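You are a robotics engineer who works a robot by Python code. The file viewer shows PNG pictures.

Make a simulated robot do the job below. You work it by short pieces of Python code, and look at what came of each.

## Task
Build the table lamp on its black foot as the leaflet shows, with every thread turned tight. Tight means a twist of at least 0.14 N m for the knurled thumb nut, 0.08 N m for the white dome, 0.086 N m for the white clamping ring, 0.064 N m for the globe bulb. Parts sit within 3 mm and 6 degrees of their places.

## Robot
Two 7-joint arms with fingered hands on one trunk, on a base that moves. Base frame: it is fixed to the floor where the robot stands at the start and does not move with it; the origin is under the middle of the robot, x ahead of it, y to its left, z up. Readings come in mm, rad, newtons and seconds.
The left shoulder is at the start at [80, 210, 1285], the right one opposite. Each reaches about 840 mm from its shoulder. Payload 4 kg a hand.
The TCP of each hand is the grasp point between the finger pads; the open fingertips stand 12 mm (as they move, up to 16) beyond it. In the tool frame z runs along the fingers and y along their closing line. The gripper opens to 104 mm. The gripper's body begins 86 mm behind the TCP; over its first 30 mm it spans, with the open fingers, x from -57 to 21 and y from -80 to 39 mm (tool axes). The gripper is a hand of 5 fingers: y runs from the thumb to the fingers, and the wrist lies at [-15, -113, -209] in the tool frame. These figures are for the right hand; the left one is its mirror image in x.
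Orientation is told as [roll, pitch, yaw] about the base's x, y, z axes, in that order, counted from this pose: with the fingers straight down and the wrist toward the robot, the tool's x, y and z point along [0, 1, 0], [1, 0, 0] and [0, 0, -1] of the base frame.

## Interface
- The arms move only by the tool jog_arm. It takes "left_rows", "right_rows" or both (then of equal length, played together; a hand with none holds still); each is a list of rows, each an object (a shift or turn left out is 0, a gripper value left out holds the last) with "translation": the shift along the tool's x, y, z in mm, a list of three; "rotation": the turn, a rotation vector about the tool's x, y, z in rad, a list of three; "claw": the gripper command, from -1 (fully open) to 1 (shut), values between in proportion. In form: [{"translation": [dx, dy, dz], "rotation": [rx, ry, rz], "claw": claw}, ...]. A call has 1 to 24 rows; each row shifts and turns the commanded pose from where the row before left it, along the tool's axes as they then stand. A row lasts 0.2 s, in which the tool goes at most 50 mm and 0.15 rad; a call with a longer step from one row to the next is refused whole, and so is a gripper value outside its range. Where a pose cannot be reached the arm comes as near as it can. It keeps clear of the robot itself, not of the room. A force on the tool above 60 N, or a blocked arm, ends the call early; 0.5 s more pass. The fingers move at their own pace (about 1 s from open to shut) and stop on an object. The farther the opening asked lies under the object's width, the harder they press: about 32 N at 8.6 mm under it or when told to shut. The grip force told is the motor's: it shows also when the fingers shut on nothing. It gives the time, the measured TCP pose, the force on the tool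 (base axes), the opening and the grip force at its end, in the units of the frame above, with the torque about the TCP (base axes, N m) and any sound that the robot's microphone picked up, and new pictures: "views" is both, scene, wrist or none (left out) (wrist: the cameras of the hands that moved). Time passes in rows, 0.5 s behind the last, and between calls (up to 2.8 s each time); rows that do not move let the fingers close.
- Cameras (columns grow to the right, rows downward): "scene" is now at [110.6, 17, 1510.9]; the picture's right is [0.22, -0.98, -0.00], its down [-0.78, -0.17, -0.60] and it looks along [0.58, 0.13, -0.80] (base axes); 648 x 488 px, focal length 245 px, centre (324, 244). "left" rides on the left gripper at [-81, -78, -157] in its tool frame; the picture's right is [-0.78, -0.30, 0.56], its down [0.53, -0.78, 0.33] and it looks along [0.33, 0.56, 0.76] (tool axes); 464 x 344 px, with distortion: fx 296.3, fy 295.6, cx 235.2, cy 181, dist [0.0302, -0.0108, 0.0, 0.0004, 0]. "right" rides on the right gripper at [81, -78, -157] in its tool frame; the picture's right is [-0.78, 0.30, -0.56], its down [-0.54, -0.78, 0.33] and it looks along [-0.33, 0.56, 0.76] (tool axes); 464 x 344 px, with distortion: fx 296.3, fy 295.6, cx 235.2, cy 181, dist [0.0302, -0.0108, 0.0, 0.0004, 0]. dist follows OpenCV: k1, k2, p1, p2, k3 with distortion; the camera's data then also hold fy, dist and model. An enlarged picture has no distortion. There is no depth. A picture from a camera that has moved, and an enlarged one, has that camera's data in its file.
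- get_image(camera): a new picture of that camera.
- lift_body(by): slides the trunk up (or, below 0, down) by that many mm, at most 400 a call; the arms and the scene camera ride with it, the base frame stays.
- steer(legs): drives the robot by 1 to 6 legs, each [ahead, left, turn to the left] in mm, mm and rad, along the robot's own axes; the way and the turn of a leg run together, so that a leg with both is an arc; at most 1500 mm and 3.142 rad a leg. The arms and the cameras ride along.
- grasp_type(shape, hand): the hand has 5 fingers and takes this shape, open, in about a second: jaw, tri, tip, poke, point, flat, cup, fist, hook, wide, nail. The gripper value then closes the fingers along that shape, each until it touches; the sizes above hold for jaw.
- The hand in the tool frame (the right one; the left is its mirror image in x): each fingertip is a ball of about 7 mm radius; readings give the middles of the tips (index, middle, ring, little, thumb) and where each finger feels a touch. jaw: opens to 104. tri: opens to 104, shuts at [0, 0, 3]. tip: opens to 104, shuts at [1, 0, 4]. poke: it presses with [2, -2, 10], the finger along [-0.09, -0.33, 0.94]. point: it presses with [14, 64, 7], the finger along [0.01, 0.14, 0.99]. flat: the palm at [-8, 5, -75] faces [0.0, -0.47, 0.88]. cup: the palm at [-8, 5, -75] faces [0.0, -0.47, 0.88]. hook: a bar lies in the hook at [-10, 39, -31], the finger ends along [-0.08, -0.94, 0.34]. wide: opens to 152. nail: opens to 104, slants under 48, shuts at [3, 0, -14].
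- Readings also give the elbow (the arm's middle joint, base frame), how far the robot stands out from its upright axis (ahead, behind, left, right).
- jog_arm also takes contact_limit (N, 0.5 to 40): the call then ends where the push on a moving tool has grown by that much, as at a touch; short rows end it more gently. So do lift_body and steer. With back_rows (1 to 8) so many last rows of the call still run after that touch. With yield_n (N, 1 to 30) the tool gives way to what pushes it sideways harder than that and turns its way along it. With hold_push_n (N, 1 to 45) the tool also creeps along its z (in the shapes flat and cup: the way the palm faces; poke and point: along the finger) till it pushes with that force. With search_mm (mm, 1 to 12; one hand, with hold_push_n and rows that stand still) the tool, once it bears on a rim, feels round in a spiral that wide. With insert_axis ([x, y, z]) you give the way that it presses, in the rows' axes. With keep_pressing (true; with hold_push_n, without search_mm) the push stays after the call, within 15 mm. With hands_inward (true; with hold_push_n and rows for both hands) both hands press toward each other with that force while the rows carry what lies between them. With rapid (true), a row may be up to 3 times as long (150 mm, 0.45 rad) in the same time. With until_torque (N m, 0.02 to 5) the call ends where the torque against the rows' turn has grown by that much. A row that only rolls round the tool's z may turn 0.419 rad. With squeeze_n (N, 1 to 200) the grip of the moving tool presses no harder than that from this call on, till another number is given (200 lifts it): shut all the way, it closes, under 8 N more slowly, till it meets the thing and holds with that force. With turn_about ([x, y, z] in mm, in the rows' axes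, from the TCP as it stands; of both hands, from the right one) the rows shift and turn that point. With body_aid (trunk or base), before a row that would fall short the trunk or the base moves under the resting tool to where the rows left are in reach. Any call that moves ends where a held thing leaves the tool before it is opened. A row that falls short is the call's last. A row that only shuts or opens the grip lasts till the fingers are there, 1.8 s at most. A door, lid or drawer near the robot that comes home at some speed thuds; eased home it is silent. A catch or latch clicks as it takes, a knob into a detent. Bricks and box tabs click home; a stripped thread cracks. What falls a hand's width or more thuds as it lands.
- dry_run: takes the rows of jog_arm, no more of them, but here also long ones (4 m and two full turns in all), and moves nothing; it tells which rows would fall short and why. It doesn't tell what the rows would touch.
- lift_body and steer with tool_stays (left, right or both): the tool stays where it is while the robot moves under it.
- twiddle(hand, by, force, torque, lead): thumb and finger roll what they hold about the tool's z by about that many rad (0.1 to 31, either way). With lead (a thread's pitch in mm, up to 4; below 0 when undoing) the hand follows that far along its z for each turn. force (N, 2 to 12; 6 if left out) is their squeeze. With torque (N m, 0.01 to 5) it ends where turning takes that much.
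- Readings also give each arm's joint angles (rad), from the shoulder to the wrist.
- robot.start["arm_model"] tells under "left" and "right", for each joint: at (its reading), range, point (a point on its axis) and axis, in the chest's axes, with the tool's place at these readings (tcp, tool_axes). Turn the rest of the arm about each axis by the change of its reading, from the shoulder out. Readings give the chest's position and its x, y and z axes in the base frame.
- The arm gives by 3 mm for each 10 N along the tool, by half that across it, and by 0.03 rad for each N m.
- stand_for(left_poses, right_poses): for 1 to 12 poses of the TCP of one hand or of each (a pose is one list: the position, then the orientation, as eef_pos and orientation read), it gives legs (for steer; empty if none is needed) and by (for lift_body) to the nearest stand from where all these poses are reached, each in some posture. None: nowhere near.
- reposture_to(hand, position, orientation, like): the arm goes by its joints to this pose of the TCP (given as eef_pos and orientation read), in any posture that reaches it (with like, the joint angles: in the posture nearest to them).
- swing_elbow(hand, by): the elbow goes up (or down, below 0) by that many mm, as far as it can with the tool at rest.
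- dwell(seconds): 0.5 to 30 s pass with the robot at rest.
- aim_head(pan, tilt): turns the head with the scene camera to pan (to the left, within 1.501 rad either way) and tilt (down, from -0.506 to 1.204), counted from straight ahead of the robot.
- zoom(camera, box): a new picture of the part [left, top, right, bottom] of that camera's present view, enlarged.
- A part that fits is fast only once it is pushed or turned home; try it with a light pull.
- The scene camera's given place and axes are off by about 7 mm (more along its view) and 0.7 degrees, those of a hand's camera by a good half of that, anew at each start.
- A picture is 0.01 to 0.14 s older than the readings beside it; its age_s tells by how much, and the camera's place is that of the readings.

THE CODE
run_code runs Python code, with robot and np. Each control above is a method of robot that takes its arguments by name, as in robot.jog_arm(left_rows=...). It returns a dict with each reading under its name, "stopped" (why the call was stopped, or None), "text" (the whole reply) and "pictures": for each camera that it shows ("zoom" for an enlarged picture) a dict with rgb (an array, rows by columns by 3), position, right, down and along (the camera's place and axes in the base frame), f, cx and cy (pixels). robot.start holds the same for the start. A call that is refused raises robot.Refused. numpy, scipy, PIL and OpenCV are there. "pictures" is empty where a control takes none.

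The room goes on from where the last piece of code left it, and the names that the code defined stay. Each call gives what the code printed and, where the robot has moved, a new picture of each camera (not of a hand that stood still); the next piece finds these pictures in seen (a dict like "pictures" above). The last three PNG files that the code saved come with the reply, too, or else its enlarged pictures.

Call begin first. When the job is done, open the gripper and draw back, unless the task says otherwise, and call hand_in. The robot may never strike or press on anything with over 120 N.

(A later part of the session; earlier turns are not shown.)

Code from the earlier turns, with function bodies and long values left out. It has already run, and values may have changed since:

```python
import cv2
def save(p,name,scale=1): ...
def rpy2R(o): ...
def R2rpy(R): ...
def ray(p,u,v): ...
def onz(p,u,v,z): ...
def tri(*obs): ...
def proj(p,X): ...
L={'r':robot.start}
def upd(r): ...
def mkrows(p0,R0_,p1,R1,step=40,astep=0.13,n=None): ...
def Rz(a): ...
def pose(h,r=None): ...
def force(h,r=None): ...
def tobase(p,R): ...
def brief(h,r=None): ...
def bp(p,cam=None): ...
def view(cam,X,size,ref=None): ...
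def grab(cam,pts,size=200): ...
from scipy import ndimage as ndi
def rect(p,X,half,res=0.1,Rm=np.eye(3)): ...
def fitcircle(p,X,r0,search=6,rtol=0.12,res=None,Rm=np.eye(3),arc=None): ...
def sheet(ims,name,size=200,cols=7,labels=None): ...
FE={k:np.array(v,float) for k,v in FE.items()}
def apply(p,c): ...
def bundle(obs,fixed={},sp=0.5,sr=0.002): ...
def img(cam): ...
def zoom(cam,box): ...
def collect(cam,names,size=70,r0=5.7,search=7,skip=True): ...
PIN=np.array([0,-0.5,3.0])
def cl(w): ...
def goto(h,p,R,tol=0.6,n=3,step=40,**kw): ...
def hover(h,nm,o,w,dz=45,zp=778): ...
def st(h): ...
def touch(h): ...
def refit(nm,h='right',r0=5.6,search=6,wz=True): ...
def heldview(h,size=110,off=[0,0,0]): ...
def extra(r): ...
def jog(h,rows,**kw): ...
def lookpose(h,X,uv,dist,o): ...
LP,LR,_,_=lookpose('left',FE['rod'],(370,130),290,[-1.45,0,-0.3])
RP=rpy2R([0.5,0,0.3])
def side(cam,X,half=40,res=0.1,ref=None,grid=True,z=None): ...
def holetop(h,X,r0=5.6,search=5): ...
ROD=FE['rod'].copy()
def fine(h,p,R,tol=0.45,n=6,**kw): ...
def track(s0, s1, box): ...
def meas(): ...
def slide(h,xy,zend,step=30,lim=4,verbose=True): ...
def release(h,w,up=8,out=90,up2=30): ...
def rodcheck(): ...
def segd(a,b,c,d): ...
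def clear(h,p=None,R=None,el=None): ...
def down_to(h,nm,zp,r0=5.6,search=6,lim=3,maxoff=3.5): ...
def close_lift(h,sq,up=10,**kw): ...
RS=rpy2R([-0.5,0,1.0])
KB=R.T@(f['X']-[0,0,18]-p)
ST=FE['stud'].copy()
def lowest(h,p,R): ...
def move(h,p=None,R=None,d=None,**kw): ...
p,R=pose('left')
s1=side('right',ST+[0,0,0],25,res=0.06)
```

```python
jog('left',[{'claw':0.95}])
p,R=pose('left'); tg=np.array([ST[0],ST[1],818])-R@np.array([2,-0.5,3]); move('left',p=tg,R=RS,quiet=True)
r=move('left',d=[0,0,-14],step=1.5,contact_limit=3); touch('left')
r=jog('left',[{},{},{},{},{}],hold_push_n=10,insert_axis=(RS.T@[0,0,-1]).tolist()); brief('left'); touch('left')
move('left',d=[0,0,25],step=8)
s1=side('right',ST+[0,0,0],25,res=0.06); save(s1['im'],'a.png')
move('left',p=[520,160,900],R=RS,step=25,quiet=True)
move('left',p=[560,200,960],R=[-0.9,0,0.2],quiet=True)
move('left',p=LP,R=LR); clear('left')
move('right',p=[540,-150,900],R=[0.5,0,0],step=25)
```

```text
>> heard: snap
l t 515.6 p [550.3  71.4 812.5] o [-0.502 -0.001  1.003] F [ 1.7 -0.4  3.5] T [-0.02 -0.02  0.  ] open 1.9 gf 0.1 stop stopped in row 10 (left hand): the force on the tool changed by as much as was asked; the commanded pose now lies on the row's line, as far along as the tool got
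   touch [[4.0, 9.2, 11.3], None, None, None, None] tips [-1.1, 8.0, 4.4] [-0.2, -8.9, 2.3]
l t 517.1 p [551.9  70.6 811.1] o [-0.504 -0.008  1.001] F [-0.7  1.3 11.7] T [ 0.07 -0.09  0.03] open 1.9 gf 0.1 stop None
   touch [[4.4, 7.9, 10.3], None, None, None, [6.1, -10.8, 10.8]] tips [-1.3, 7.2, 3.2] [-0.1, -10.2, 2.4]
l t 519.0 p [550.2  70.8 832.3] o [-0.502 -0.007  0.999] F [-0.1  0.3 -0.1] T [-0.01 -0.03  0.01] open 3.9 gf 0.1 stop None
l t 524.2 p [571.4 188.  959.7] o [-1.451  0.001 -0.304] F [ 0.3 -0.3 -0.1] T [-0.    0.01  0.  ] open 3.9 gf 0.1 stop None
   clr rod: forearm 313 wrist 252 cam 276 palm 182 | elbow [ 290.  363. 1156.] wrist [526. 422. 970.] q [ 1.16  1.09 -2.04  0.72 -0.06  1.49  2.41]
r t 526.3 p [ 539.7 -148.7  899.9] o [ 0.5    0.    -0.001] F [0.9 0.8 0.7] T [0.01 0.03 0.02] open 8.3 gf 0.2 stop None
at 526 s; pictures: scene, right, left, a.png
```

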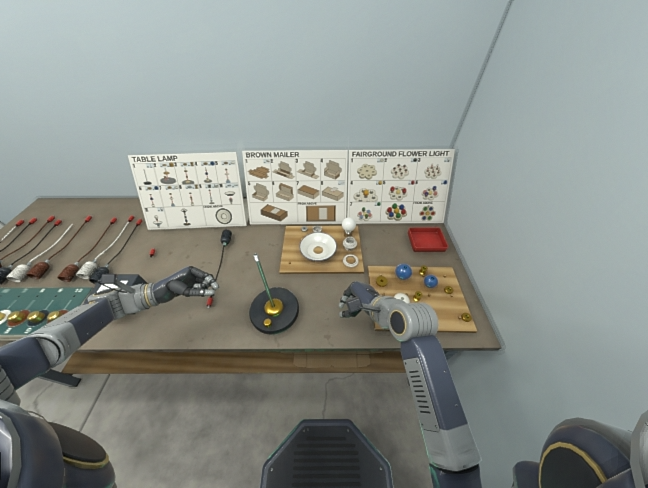

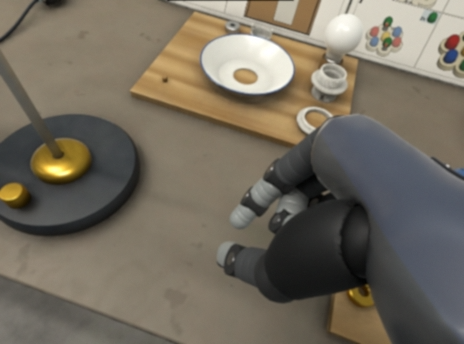

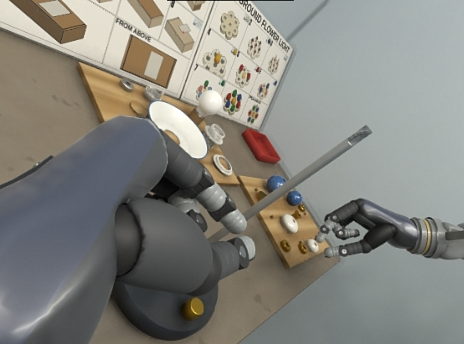

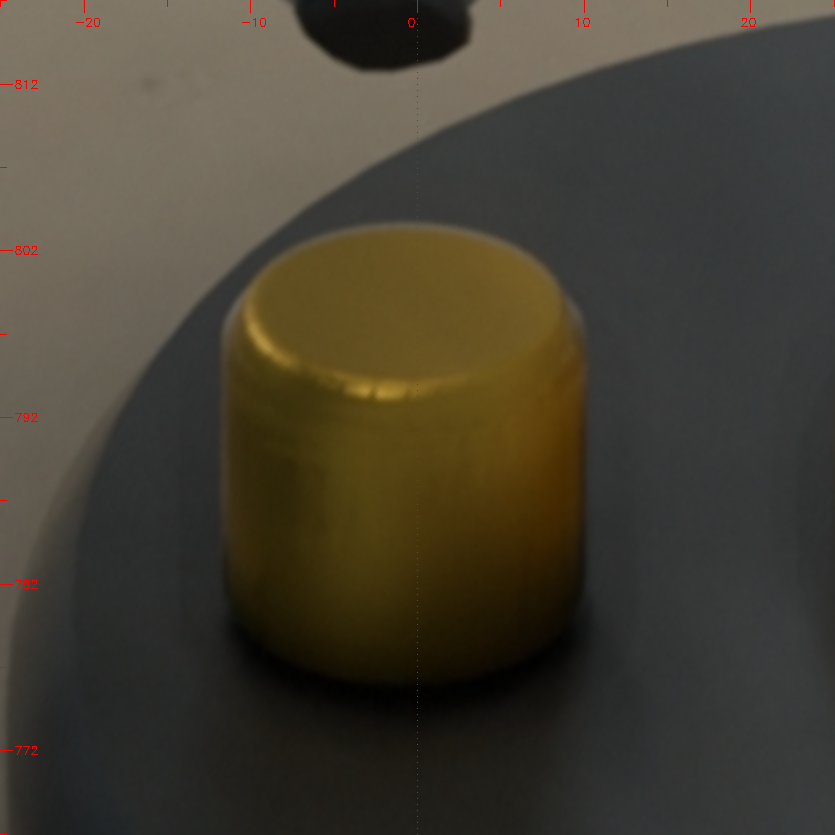

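```python
jog('left',[{'claw':-1}])
def pick(nm,yaw,w,zp,sq,dz=35,roll=0.5,up=15,h='right',r0=5.6,**kw):
    R=rpy2R([roll,0,yaw]); X=FE[nm]
    jog(h,[{'claw':cl(w)}])
    p0,_=pose(h); zt=max(p0[2],880)
    move(h,p=[X[0],X[1],zt],R=R,quiet=True)
    move(h,p=np.array([X[0],X[1],zp+dz])-R@PIN,R=R,step=15,quiet=True)
    if not down_to(h,nm,zp,r0=r0): return None
    G=close_lift(h,sq,up=up,**kw)
    return G
G=pick('spool1',-0.4,38,783.5,8)
save(heldview('right',90),'b.png',1.5); save(view('scene',FE['spool1'],170),'a.png',1.3)
```

```text
seen spool1 [-0.3  1.1  0. ] r 5.63 sc 0.92
r t 539.7 p [ 638.6 -410.7  787.7] o [ 0.502 -0.003 -0.402] F [ 1.3  0.4 -0.5] T [ 0.02  0.01 -0.03] open 36.3 gf 0.0 stop None
   touch None tips [0.2, 27.5, 4.6] [1.0, -26.7, 3.2]
   pinch [ 638.7 -409.2  785.1]
r t 541.4 p [ 638.5 -411.1  787.2] o [ 0.502 -0.003 -0.402] F [ 0.2 -0.6  0. ] T [-0.01 -0.   -0.02] open 12.1 gf 7.8 stop None
   touch [[-0.5, 9.2, 3.9], None, None, None, [0.8, -9.3, 3.3]] tips [0.5, 13.6, 4.1] [0.0, -15.9, 3.2]
r t 543.5 p [ 637.5 -411.2  800.8] o [ 0.502 -0.003 -0.402] F [0.9 0.1 0.4] T [-0.03 -0.03 -0.03] open 12.9 gf 8.1 stop None
   touch [[-0.8, 9.0, 3.3], None, None, None, [0.0, -8.7, 3.1]] tips [-0.2, 13.5, 5.0] [0.5, -13.9, 2.9]
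r t 545.0 p [ 637.7 -411.4  800.8] o [ 0.502 -0.003 -0.402] F [-0.5  1.   0.1] T [-0.04  0.01  0.  ] open 12.9 gf 7.8 stop None
at 545 s; pictures: scene, right, left, b.png, a.png
```

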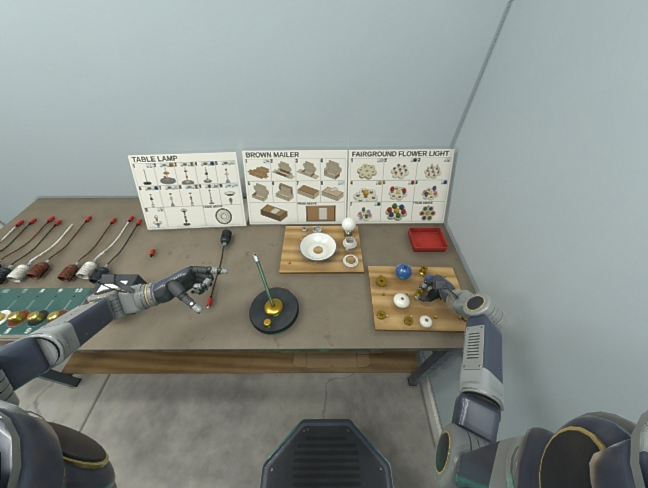

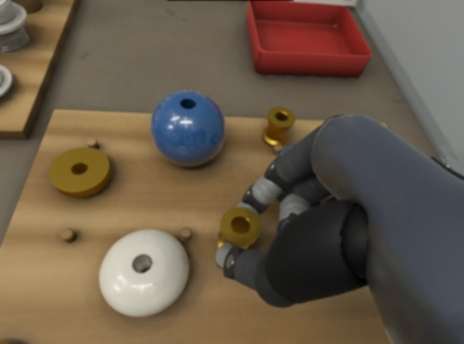

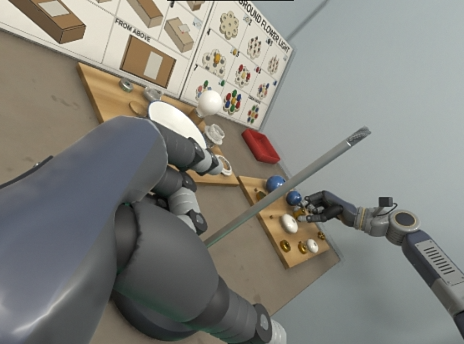

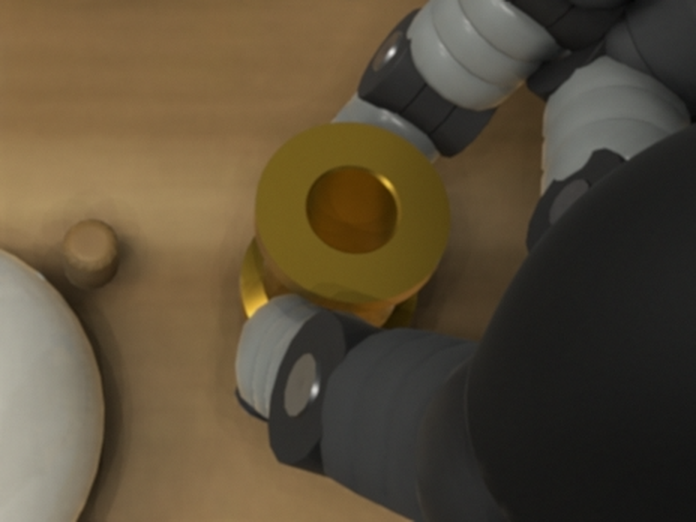

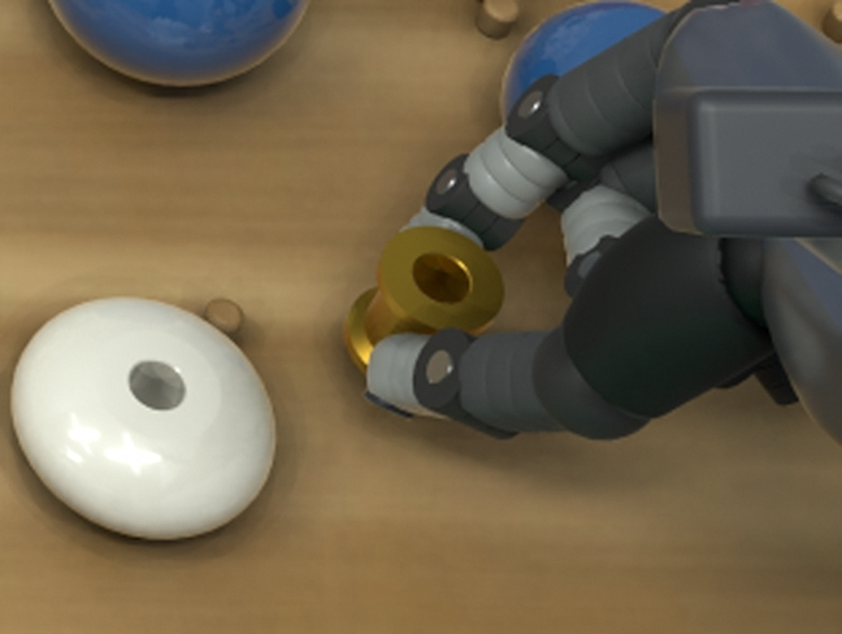

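```python
ST_={}
def present(nm,G,H,gap=14,yaw=0.35):
    global RP
    RP=rpy2R([R2rpy(G[1])[0].round(1),0,yaw])
    p,R=pose('right'); Xt=p+R@(G[1].T@(FE[nm]-G[0]))
    f=fitcircle(view('right',Xt,70),Xt,5.6,search=5); print('   in hand',(f['X']-Xt).round(1),round(f['score'],2))
    HT=R.T@(f['X']-p); ST_.update(HT=HT,H=H,nm=nm)
    move('right',p=[p[0],p[1],max(p[2],860+H)],step=15,quiet=True)
    move('right',p=[600,-150,1020],R=[R2rpy(RP)[0],0,0],step=25,quiet=True)
    tg=np.array([ROD[0],ROD[1],ROD[2]+gap+H])-RP@HT
    move('right',p=tg+[5,-70,8],R=RP,step=25,quiet=True)
    move('right',p=tg+[0,0,8],R=RP,step=15,quiet=True)
    move('right',p=tg,R=RP,step=3); touch('right')
    return look()
def look(dz=0,half=None):
    H=ST_['H']; p,R=pose('right'); Xt=p+R@ST_['HT']+[0,0,dz]
    print('   by reading: top-rod',(Xt-ROD)[:2].round(2),'bottom z %.1f'%(Xt[2]-H))
    ims=[]
    for cam in ('right','scene'):
        z=view(cam,Xt,70 if cam!='scene' else 100); f=fitcircle(z,Xt,5.6,search=5); ims.append(f['vis'])
        d=Xt-z['position']; d[2]=0; d/=np.linalg.norm(d); e=np.array([-d[1],d[0],0])
        print('   %s: top-rod'%cam,(f['X']-ROD)[:2].round(2),'lateral %.2f along'%((f['X']-ROD)@e),e[:2].round(2),'r %.2f sc %.2f'%(f['r'],f['score']))
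    half=half or max(28,(Xt[2]-ROD[2])/2+12)
    s=side('left',[ROD[0],ROD[1],round((Xt[2]+ROD[2])/2-3)],half,res=0.08 if half<36 else 0.1)
    h_=s['im'].shape[0]//2
    save(np.hstack([s['im'][:2*h_],np.vstack([cv2.resize(i,(h_,h_)) for i in ims])]),'a.png'); ST_['s']=s
    return s
s=present('spool1',G,26)
```

```text
in hand [2.7 1.6 0. ] 0.92
r t 554.5 p [ 606.8   59.4 1086.2] o [0.498 0.003 0.355] F [ 0.3  0.5 -0.5] T [-0.01 -0.02  0.03] open 13.6 gf 8.0 stop None
   touch [[0.4, 9.6, 4.1], None, None, None, [0.6, -9.5, 2.3]] tips [1.0, 13.3, 3.7] [-0.4, -13.7, 2.3]
   by reading: top-rod [1.3  0.25] bottom z 1068.6
   right: top-rod [1.21 0.7 ] lateral 0.22 along [-0.36  0.93] r 5.86 sc 0.97
   scene: top-rod [ 0.74 -1.95] lateral -2.09 along [-0.4   0.92] r 5.44 sc 0.93
at 555 s; pictures: scene, right, a.png
```

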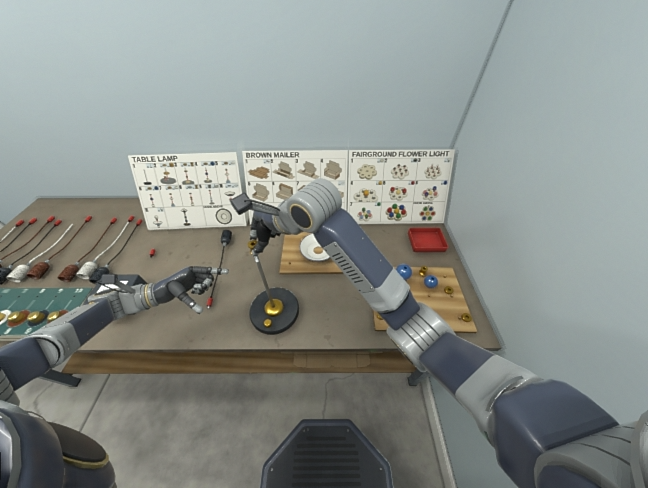

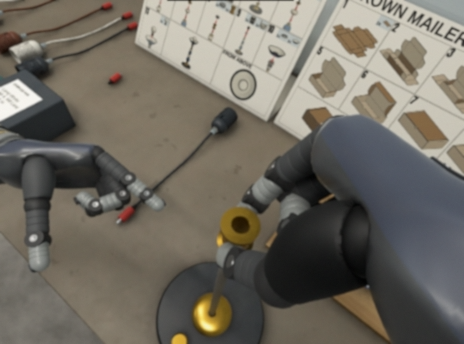

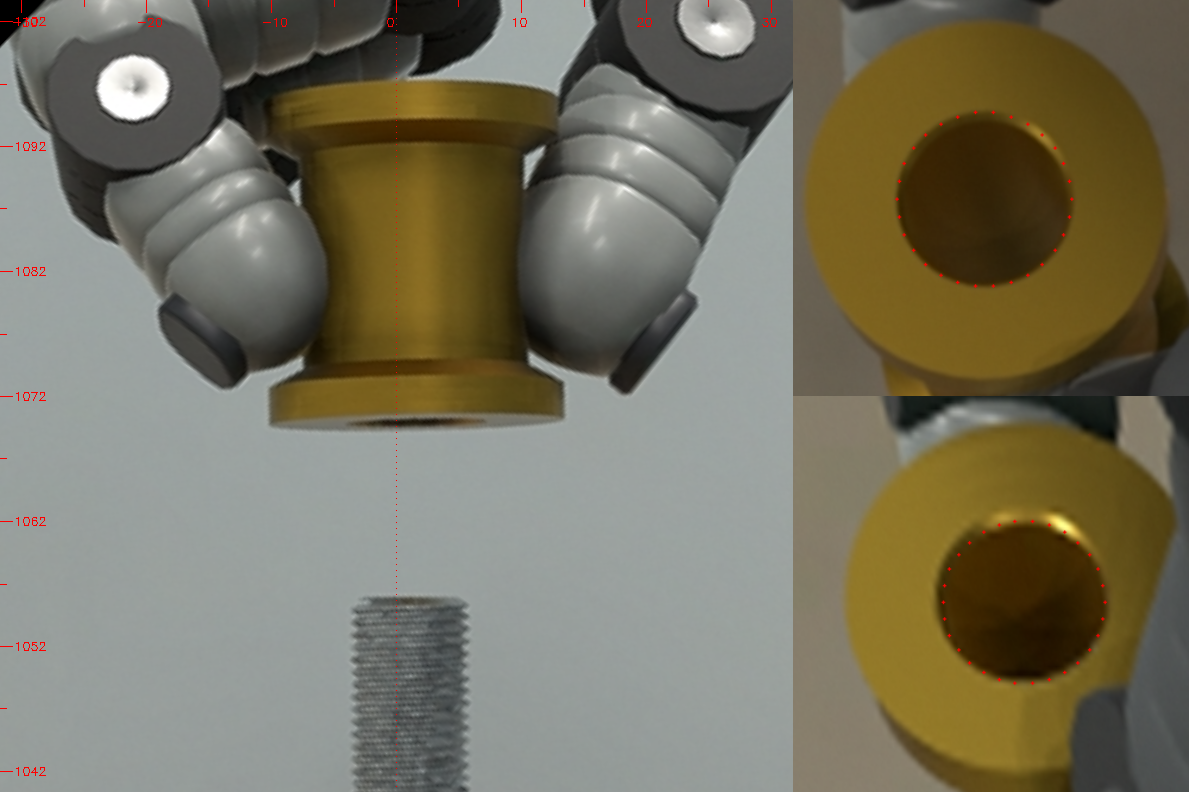

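```python
def pair(s,z0,z1,w,search=4,u0=0,wtol=0.5):
    n,res=s['n'],s['res']; r0,r1=sorted([int(n-(z-s['X'][2])/res) for z in (z0,z1)])
    lab=cv2.cvtColor(s['raw'][max(r0,0):r1],cv2.COLOR_RGB2LAB).astype(np.float32)
    g=ndi.gaussian_filter1d(lab,1.2,axis=1,order=1); g=np.sqrt((g**2).sum(2)); g=np.tanh(g/3).mean(0)
    best=(-1,)
    for ww in np.arange(w-wtol,w+wtol+.01,0.1):
        us=np.arange(u0-search,u0+search,0.03); a=np.interp(n+(us-ww/2)/res,np.arange(len(g)),g); b=np.interp(n+(us+ww/2)/res,np.arange(len(g)),g)
        sc=np.sqrt(a*b); i=sc.argmax()
        if sc[i]>best[0]: best=(sc[i],us[i],ww)
    return best[1],best[2],best[0]
for cam,zr in (('scene',(990,1020)),('right',(880,940))):
    s2=side(cam,[ROD[0],ROD[1],1030 if cam=='scene' else 950],75,res=0.15); print(cam,s2['e'],pair(s2,*zr,9.5),pair(s2,zr[0]-25,zr[0],9.5)); save(s2['im'],cam+'.png',0.7)
print(pair(s,1042,1052,9.2),pair(s,1070.5,1072.5,23.6))
```

```text
scene [ 0.402 -0.916  0.   ] (np.float64(0.049999999999974065), np.float64(9.399999999999999), np.float64(0.9201283463719703)) (np.float64(0.049999999999974065), np.float64(9.399999999999999), np.float64(0.862534481969726))
right [ 0.366 -0.93   0.   ] (np.float64(-2.5000000000000098), np.float64(9.499999999999998), np.float64(0.5465509349379527)) (np.float64(-2.4100000000000104), np.float64(9.0), np.float64(0.8032346878667579))
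(np.float64(1.129999999999967), np.float64(8.799999999999999), np.float64(0.9348233625176351)) (np.float64(1.6399999999999633), np.float64(23.60000000000001), np.float64(0.9999639687510091))
at 555 s; pictures: scene.png, right.png
```

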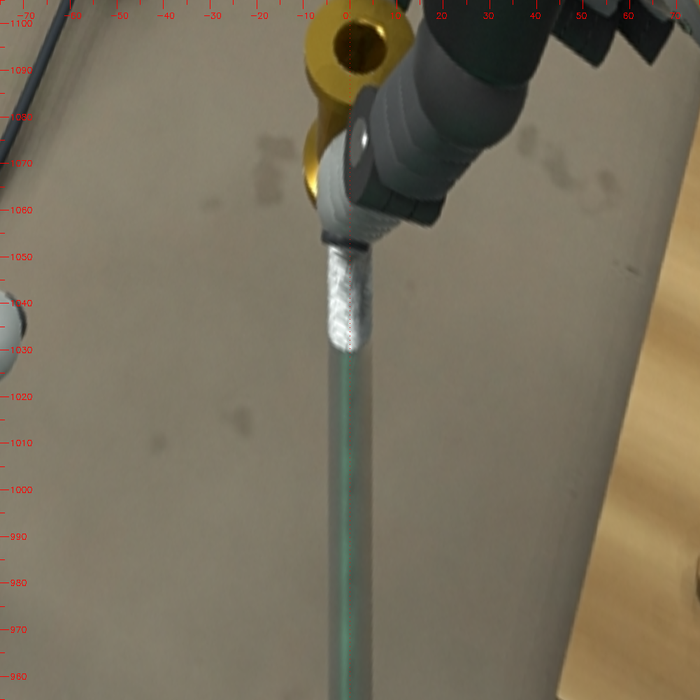

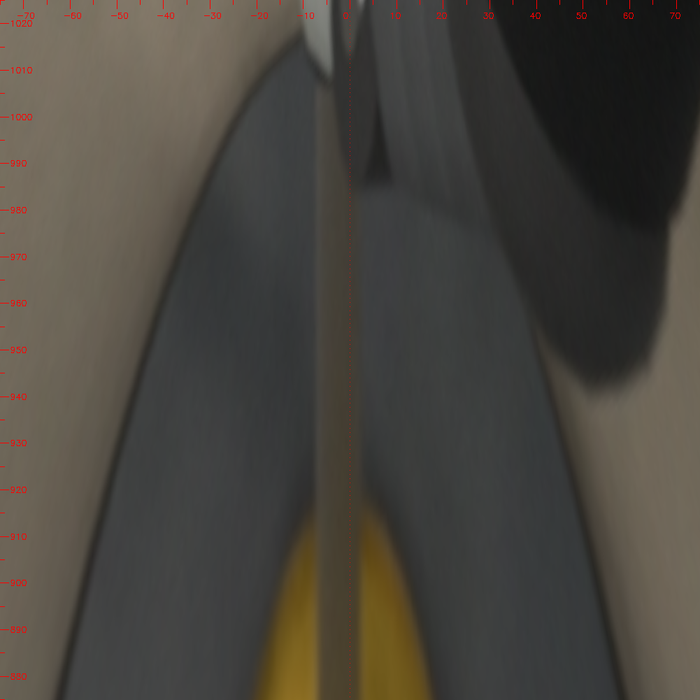

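```python
def offset(band,w,wtol=0.8,zb=None,show=False):
    # band: (z0,z1) above the part's bottom where its width is w
    H=ST_['H']; p,R=pose('right'); Xt=p+R@ST_['HT']
    Xt[2]=(Xt[2]+ST_.get('dz',0)) if zb is None else zb+H
    half=max(30,(Xt[2]-ROD[2])/2+14,w/2+8)
    s=side('left',[ROD[0],ROD[1],round((Xt[2]+ROD[2])/2-4)],half,res=0.1)
    ur,_,c1=pair(s,1042,1052,9.0); up,ww,c2=pair(s,Xt[2]-H+band[0],Xt[2]-H+band[1],w,search=5,u0=ur,wtol=wtol)
    z=view('scene',[ROD[0],ROD[1],1050],230); s2=side('scene',[ROD[0],ROD[1],1010],35,res=0.15,z=z); us,_,c3=pair(s2,985,1015,9.4)
    z=view('scene',Xt,100); f=fitcircle(z,Xt,5.5,search=5); ls=(f['X']-ROD)@s2['e']-us
    z=view('right',Xt,70); fr=fitcircle(z,Xt,5.7,search=5)
    zlo=max(ST_.get('stack',800)+25,900)
    s3=side('right',[ROD[0],ROD[1],zlo+25],35,res=0.15); ur3,_,c4=pair(s3,zlo,zlo+45,9.3,search=6); lr=(fr['X']-ROD)@s3['e']-ur3
    A=[s['e']]; b=[up-ur]
    if f['score']>0.6 and c3>0.5: A.append(s2['e']); b.append(ls)
    if len(A)<2 and fr['score']>0.6 and c4>0.4: A.append(s3['e']); b.append(lr)
    d=np.linalg.lstsq(np.array(A)[:,:2],np.array(b),rcond=None)[0]
    print('   off',d.round(2),'| left %.2f (w %.1f c %.2f) scene %.2f (c %.2f %.2f) right %.2f (c %.2f %.2f) zb %.1f'%(up-ur,ww,c2,ls,f['score'],c3,lr,fr['score'],c4,Xt[2]-H))
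    h_=s['im'].shape[0]//2
    save(np.hstack([s['im'][:2*h_],np.vstack([cv2.resize(i,(h_,h_)) for i in (fr['vis'],f['vis'])])]),'a.png')
    return d,(len(A)>=2 and c2>0.5),Xt[2]-H
def align(band,w,wtol=0.8,gap=4,tol=0.55):
    for i in range(5):
        d,ok,zb=offset(band,w,wtol)
        if not ok or np.linalg.norm(d)>5: print('   measure doubtful'); return False
        dz=ROD[2]+gap-zb
        if np.linalg.norm(d)<tol and dz>-3: ST_['last']=d; return True
        move('right',d=[-d[0],-d[1],5],quiet=True); move('right',d=[0,0,dz-5],step=3,quiet=True)
    return False
def thread_on():
    d=ST_['last']
    r=move('right',d=[-d[0]*0.5,-d[1]*0.5,-14],step=2,contact_limit=3); touch('right')
    return not r['stopped']
def slide2(zb_end,lim=5,step=24):
    # lower until the part's bottom is at zb_end (then touch)
    w0=L['r']['right_opening']; off=(pose('right')[1]@ST_['HT'])[2]-ST_['H']; log=[]; stops=0
    xy=np.array(ROD[:2])-(pose('right')[1]@ST_['HT'])[:2]
    while True:
        p,R=pose('right'); F,_=force('right'); rem=p[2]+off-zb_end
        c=np.clip(0.12*(xy-p[:2])+0.3*F[:2]*(np.linalg.norm(F[:2])>1.5),-0.8,0.8)
        last=rem<step+4
        if last and rem>9: dz=-(rem-6); last=False
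        elif last: dz=-(rem+5)
        else: dz=-step
        r=move('right',d=[c[0],c[1],dz],step=5 if not last else 2,contact_limit=lim if not last else 3,quiet=True)
        p,R=pose('right'); log.append('%.0f:%s/%.0f'%(p[2]+off,force('right')[0].round(0).astype(int).tolist(),r['right_opening']))
        if abs(r['right_opening']-w0)>4.5: print('   opening changed'); ok=False; break
        if last: ok=True; break
        if r['stopped']:
            if p[2]+off-zb_end<4: ok=True; break
            stops+=1
            if stops>2: ok=False; break
    print('  ',' '.join(log)); print('   bottom z %.1f'%(pose('right')[0][2]+off)); touch('right')
    return ok
ST_['dz']=0.8; ST_['stack']=796
if align((0.5,2.5),23.6) and thread_on():
    ok=slide2(796); print(ok)
save(heldview('right',130),'b.png',1.3)
```

```text
off [-0.07 -2.1 ] | left 0.55 (w 23.5 c 1.00) scene 1.90 (c 0.93 0.90) right 2.15 (c 0.96 0.68) zb 1069.4
   off [1.27 0.45] | left -1.34 (w 23.6 c 0.53) scene 0.10 (c 0.93 0.90) right 0.51 (c 0.97 0.65) zb 1059.6
   off [0.13 0.34] | left -0.20 (w 23.8 c 0.92) scene -0.26 (c 0.93 0.90) right -0.14 (c 0.97 0.62) zb 1059.4
r t 560.1 p [ 606.4   60.7 1061.8] o [0.498 0.003 0.355] F [-0.6  0.3 -1.4] T [0.05 0.03 0.01] open 13.5 gf 7.7 stop None
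   touch [[0.4, 9.5, 4.2], None, None, None, [1.5, -9.0, 3.3]] tips [1.0, 13.3, 3.7] [-1.0, -14.9, 2.8]
r t 576.3 p [606.6  60.9 812.2] o [0.5   0.001 0.358] F [-0.1 -0.2 -0.5] T [ 0.01  0.03 -0.04] open 13.6 gf 7.9 stop stopped in row 7 (right hand): the force on the tool changed by as much as was asked; the commanded pose now lies on the row's line, as far along as the tool got
   1021:[1, 2, 1]/14 997:[1, 1, 1]/14 974:[1, 2, 2]/14 947:[2, 1, 2]/14 923:[0, 0, 0]/14 901:[-1, -1, 0]/14 876:[0, -1, 0]/14 853:[0, 1, 0]/14 829:[1, 0, 0]/14 804:[0, 0, -1]/14 795:[0, 0, 0]/14
   bottom z 794.6
   touch [[1.0, 9.0, 3.9], None, None, None, [0.7, -9.2, 2.6]] tips [1.3, 13.4, 4.0] [1.2, -14.9, 2.6]
True
at 576 s; pictures: scene, right, a.png, b.png
```

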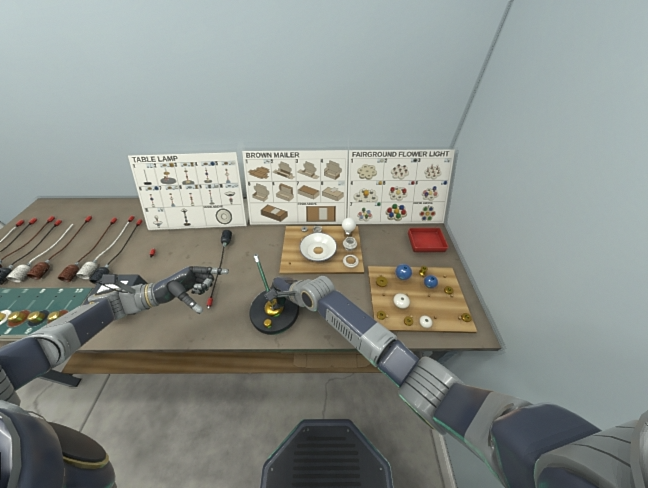

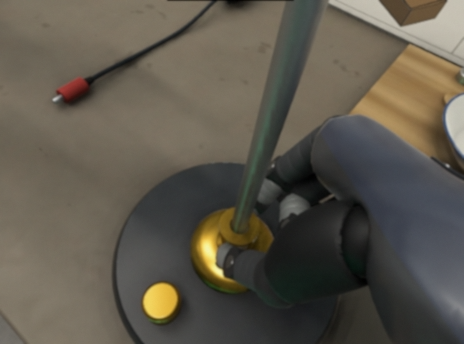

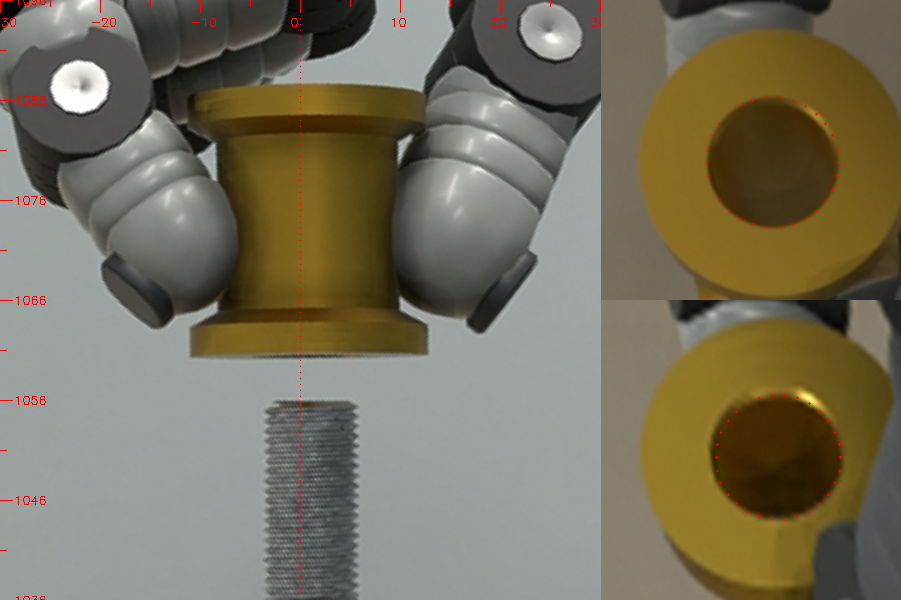

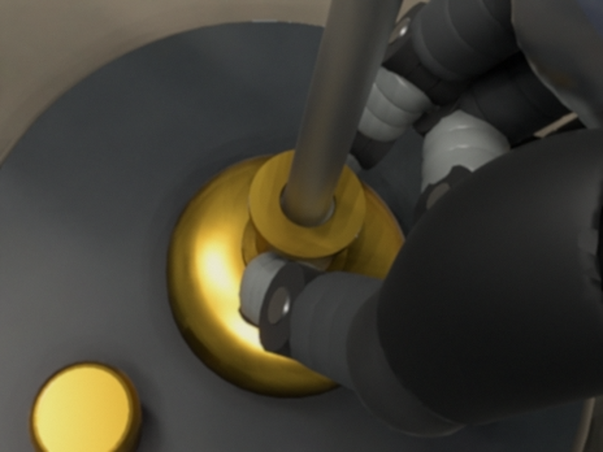

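```python
release('right',40)
def pickflat(nm,yaw,w,sq,roll=0.5,up=15,h='right',pitch=-0.0):
    R=rpy2R([roll,pitch,yaw]); X=FE[nm]
    jog(h,[{'claw':cl(w)}])
    p0,_=pose(h); zt=max(p0[2],880)
    move(h,p=[p0[0],p0[1],zt],quiet=True)
    move(h,p=[X[0],X[1],zt],R=R,quiet=True)
    move(h,p=np.array([X[0],X[1],815])-R@PIN,R=R,step=15,quiet=True)
    if not down_to(h,nm,786): return None
    r=move(h,d=[0,0,-9],step=1.2,contact_limit=2); touch(h)
    if pose(h)[0][2]>787.5: print('stopped high'); return None
    return close_lift(h,sq,up=up,hold_push_n=2,insert_axis=(R.T@[0,0,-1]).tolist())
G=pickflat('disc',-0.85,50,7)
save(heldview('right',90),'b.png',1.5); save(view('scene',FE['disc'],170),'a.png',1.3)
```

```text
r t 583.1 p [640.7 -28.4 850.5] o [0.5   0.001 0.358] F [-0.3 -0.9  0.2] T [-0.01 -0.04  0.  ] open 40.4 gf 0.0 stop None
   seen disc [0.1 0.2 0. ] r 5.46 sc 0.97
r t 591.3 p [ 701.6 -303.5  789.7] o [ 0.495 -0.002 -0.854] F [-0.1  0.2 -0.2] T [0.01 0.   0.01] open 50.2 gf 0.0 stop None
   touch None tips [0.1, 32.8, 4.0] [-0.4, -33.9, 3.7]
   pinch [ 702.4 -302.2  787.1]
r t 593.1 p [ 702.9 -305.9  786.4] o [ 0.493  0.    -0.855] F [-0.4  0.5 -0.3] T [ 0.01 -0.    0.03] open 50.2 gf 0.1 stop stopped in row 6 (right hand): the force on the tool changed by as much as was asked; the commanded pose now lies on the row's line, as far along as the tool got
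   touch None tips [0.1, 32.8, 4.0] [-0.4, -33.9, 3.7]
r t 595.0 p [ 702.2 -305.6  783.4] o [ 0.493 -0.001 -0.856] F [-0.8 -0.3  2.5] T [0.07 0.05 0.02] open 35.9 gf 7.1 stop None
   touch [[0.0, 19.5, 4.1], None, None, None, [-1.2, -23.7, 4.7]] tips [0.3, 24.6, 4.0] [0.8, -25.6, 3.4]
r t 597.0 p [ 701.2 -303.9  798.8] o [ 0.498 -0.006 -0.858] F [-0.9  0.1 -0.2] T [-0.03  0.03  0.  ] open 35.7 gf 7.2 stop None
   touch [[0.5, 19.3, 3.8], None, None, None, [0.0, -21.5, 3.1]] tips [0.3, 24.6, 4.0] [0.8, -25.6, 3.4]
r t 598.5 p [ 700.9 -303.9  798.5] o [ 0.498 -0.006 -0.858] F [ 0.4  0.6 -0.5] T [ 0.01 -0.02  0.04] open 35.7 gf 7.0 stop None
at 598 s; pictures: scene, right, b.png, a.png
```

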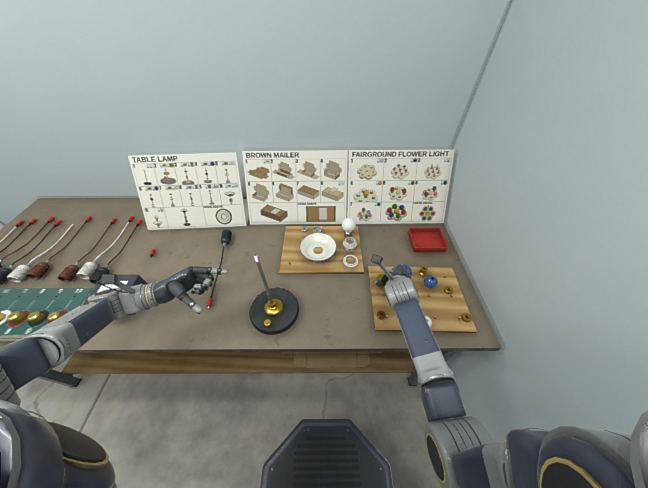

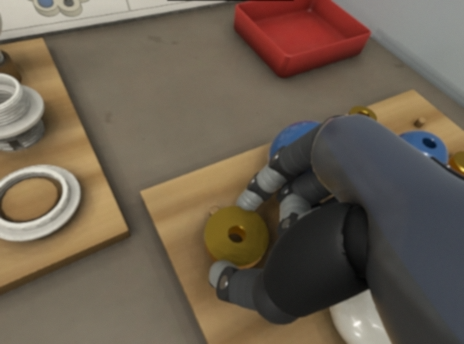

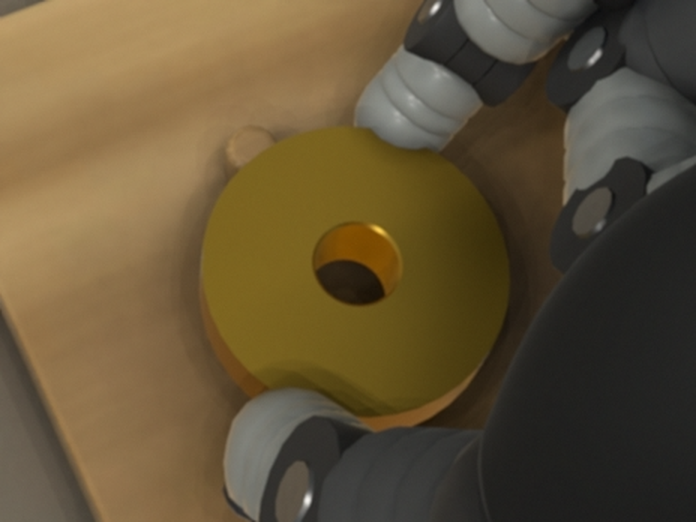

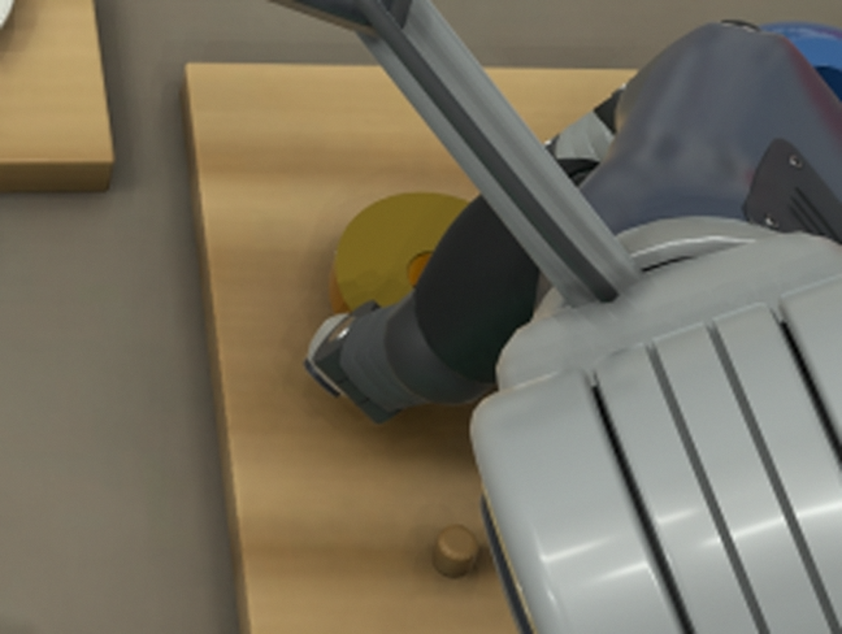

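```python
ST_['stack']=822; ST_['dz']=0
s=present('disc',G,11)
```

```text
in hand [ 0.6 -2.3  0. ] 0.92
r t 607.2 p [ 605.6   62.1 1079.8] o [0.501 0.    0.351] F [-0.6  0.2 -0.3] T [ 0.04 -0.02  0.  ] open 35.4 gf 6.9 stop None
   touch [[-0.3, 18.7, 3.9], None, None, None, [1.1, -19.9, 3.1]] tips [0.3, 24.6, 4.0] [0.4, -25.9, 3.4]
   by reading: top-rod [-1.09 -0.29] bottom z 1067.4
   right: top-rod [-1.87  1.14] lateral 1.72 along [-0.35  0.94] r 5.85 sc 0.93
   scene: top-rod [-2.84  0.57] lateral 1.67 along [-0.4   0.92] r 5.55 sc 0.86
at 607 s; pictures: scene, right, a.png
```

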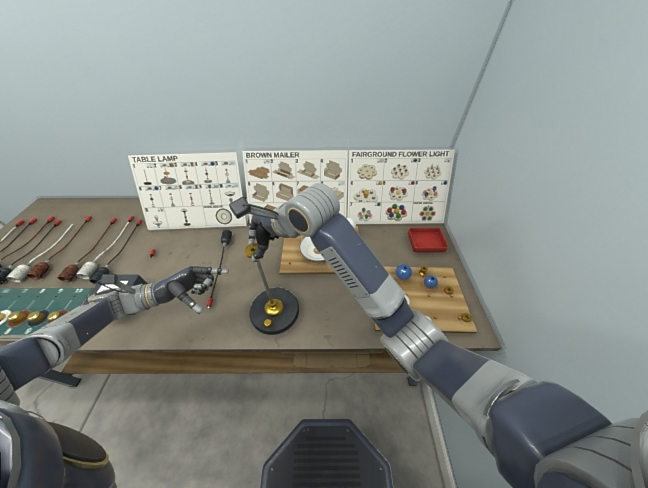

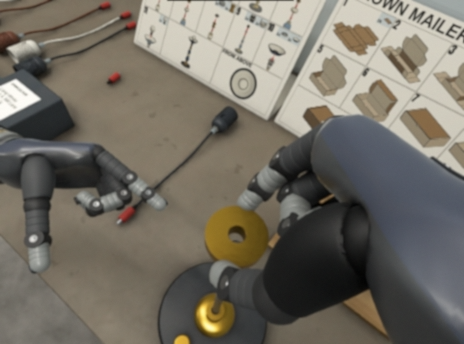

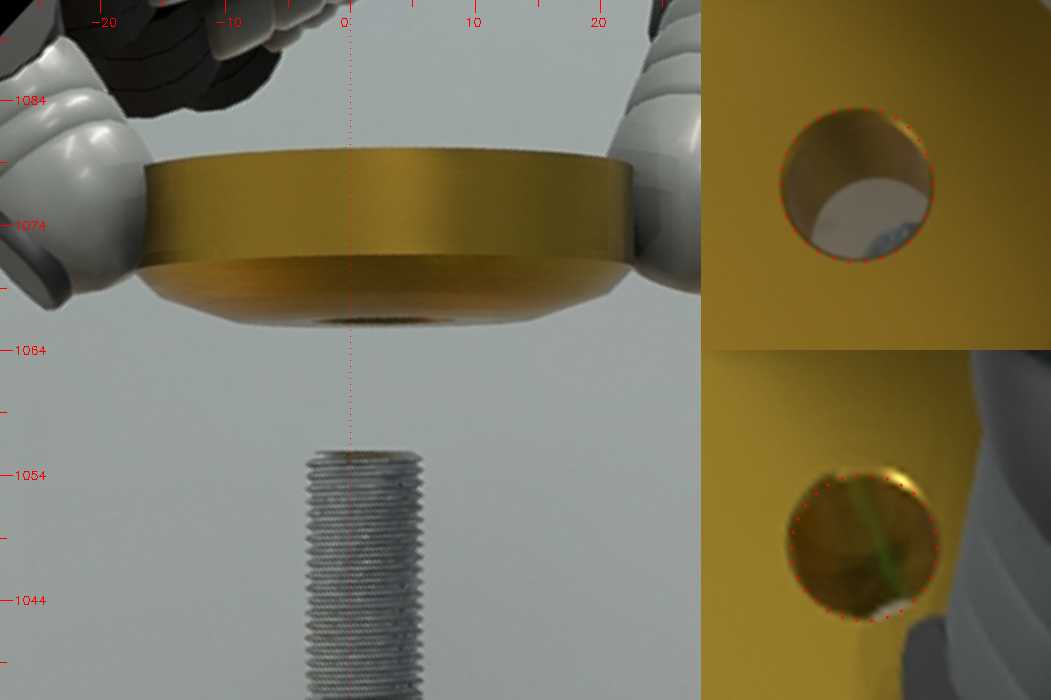

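```python
ST_['H']=12; ST_['dz']=0
if align((6,10),39.2) and thread_on():
    ok=slide2(821.5); print(ok)
save(heldview('right',130),'b.png',1.3)
```

```text
off [-1.93  1.2 ] | left 1.60 (w 38.4 c 0.82) scene -1.87 (c 0.86 0.90) right -4.06 (c 0.94 0.32) zb 1066.4
   off [-0.38 -0.77] | left 0.55 (w 38.8 c 0.83) scene 0.55 (c 0.85 0.90) right 1.76 (c 0.95 0.38) zb 1061.8
   off [0.49 1.42] | left -0.80 (w 38.4 c 0.79) scene -1.10 (c 0.84 0.90) right -1.13 (c 0.94 0.35) zb 1058.1
   off [-0.92 -0.19] | left 0.94 (w 38.8 c 0.78) scene -0.19 (c 0.85 0.91) right 0.63 (c 0.94 0.39) zb 1058.6
   off [ 0.14 -0.63] | left 0.01 (w 38.8 c 0.80) scene 0.63 (c 0.85 0.90) right 1.84 (c 0.94 0.40) zb 1060.4
at 615 s; pictures: scene, right, a.png, b.png
```

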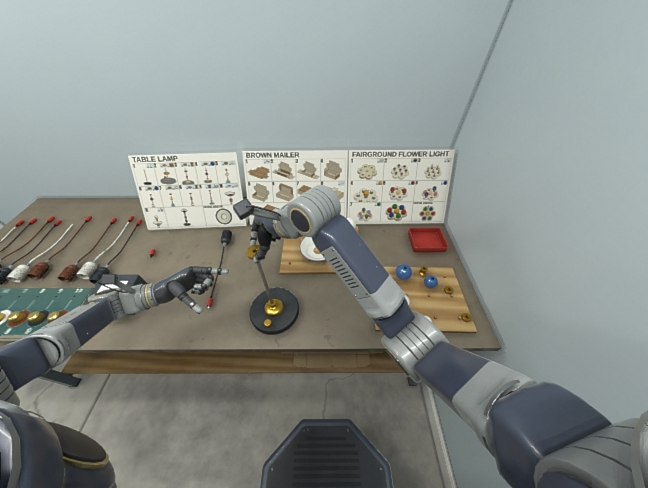

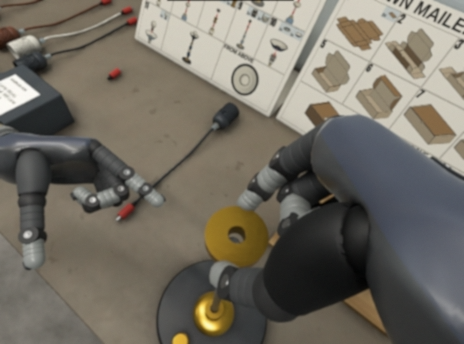

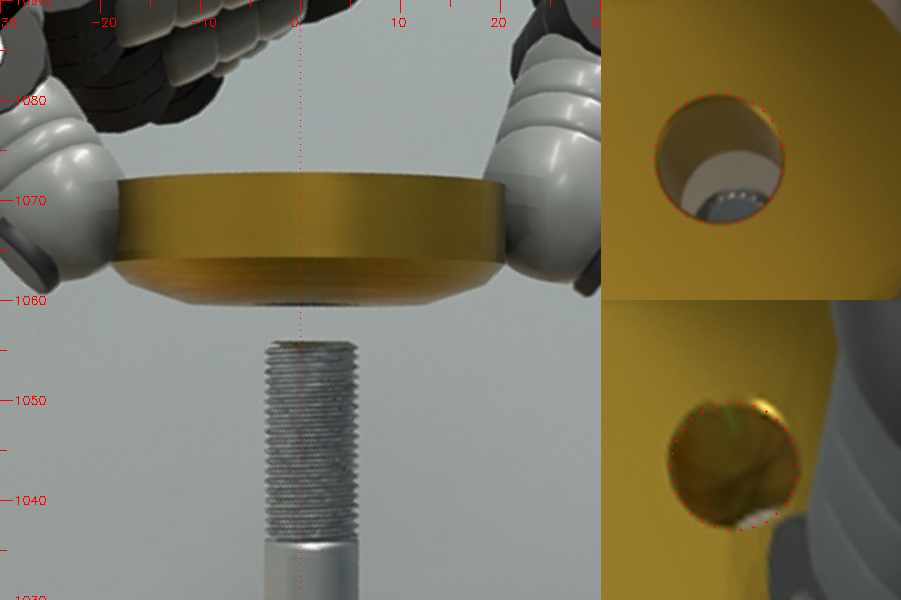

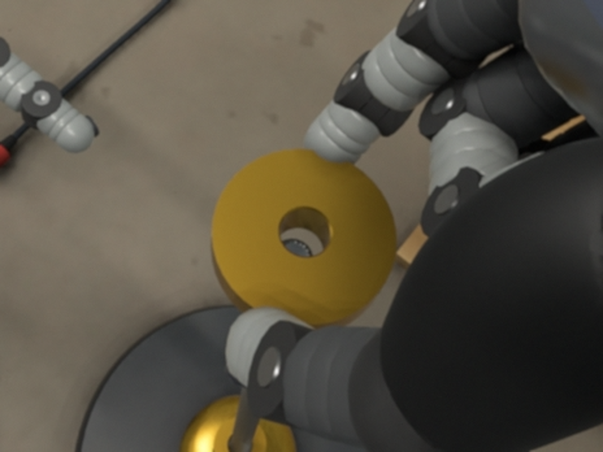

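```python
def align(band,w,wtol=0.8,gap=3.5,tol=0.75):
    for i in range(9):
        d,ok,zb=offset(band,w,wtol)
        if not ok or np.linalg.norm(d)>5: print('   measure doubtful'); return False
        dz=ROD[2]+gap-zb
        if np.linalg.norm(d)<tol and dz>-3: ST_['last']=d; return True
        g=0.85 if np.linalg.norm(d)>2 else 0.6
        if dz<-3: move('right',d=[-g*d[0],-g*d[1],dz],step=3,quiet=True)
        else: move('right',d=[-g*d[0],-g*d[1],0],quiet=True)
    return False
if align((6,10),39.0) and thread_on():
    ok=slide2(821.5); print(ok)
save(heldview('right',130),'b.png',1.3)
```

```text
off [ 0.66 -0.6 ] | left -0.50 (w 38.2 c 0.79) scene 0.81 (c 0.86 0.91) right 1.59 (c 0.94 0.40) zb 1058.7
   off [ 0.63 -0.48] | left -0.50 (w 38.2 c 0.78) scene 0.69 (c 0.87 0.91) right 1.48 (c 0.94 0.41) zb 1058.6
   off [-0.11  0.56] | left -0.02 (w 38.2 c 0.88) scene -0.56 (c 0.82 0.90) right 0.43 (c 0.94 0.41) zb 1059.2
r t 617.7 p [ 607.    62.7 1057.6] o [0.502 0.007 0.358] F [-1.  -0.9 -0.4] T [ 0.03 -0.03 -0.02] open 34.1 gf 6.7 stop None
   touch [[0.0, 18.3, 3.8], None, None, None, [0.6, -19.6, 3.6]] tips [0.3, 24.6, 4.0] [0.4, -25.9, 3.4]
r t 629.2 p [607.5  63.3 877. ] o [0.502 0.007 0.356] F [-0.5 -1.2 -1.3] T [-0.04 -0.01  0.  ] open 32.1 gf 6.9 stop stopped in row 5 (right hand): the force on the tool changed by as much as was asked; the commanded pose now lies on the row's line, as far along as the tool got
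r t 633.1 p [606.4  62.5 836. ] o [0.502 0.005 0.358] F [-0.  -1.2  1.9] T [ 0.01  0.03 -0.02] open 32.4 gf 7.1 stop stopped in row 6 (right hand): the force on the tool changed by as much as was asked; the commanded pose now lies on the row's line, as far along as the tool got
   1020:[0, 0, 0]/34 997:[0, -1, -1]/34 973:[-1, 0, 0]/33 949:[1, 0, 0]/32 924:[-2, -2, 1]/32 900:[0, 0, 0]/32 879:[0, 0, 0]/32 864:[0, -1, -1]/32 840:[-1, 0, -1]/32 827:[0, -1, 1]/32 823:[0, -1, 2]/32
   bottom z 822.6
   touch [[-0.3, 19.2, 3.9], None, None, None, [1.1, -19.8, 2.7]] tips [0.3, 24.6, 4.0] [0.4, -25.9, 3.4]
True
at 633 s; pictures: scene, right, a.png, b.png
```

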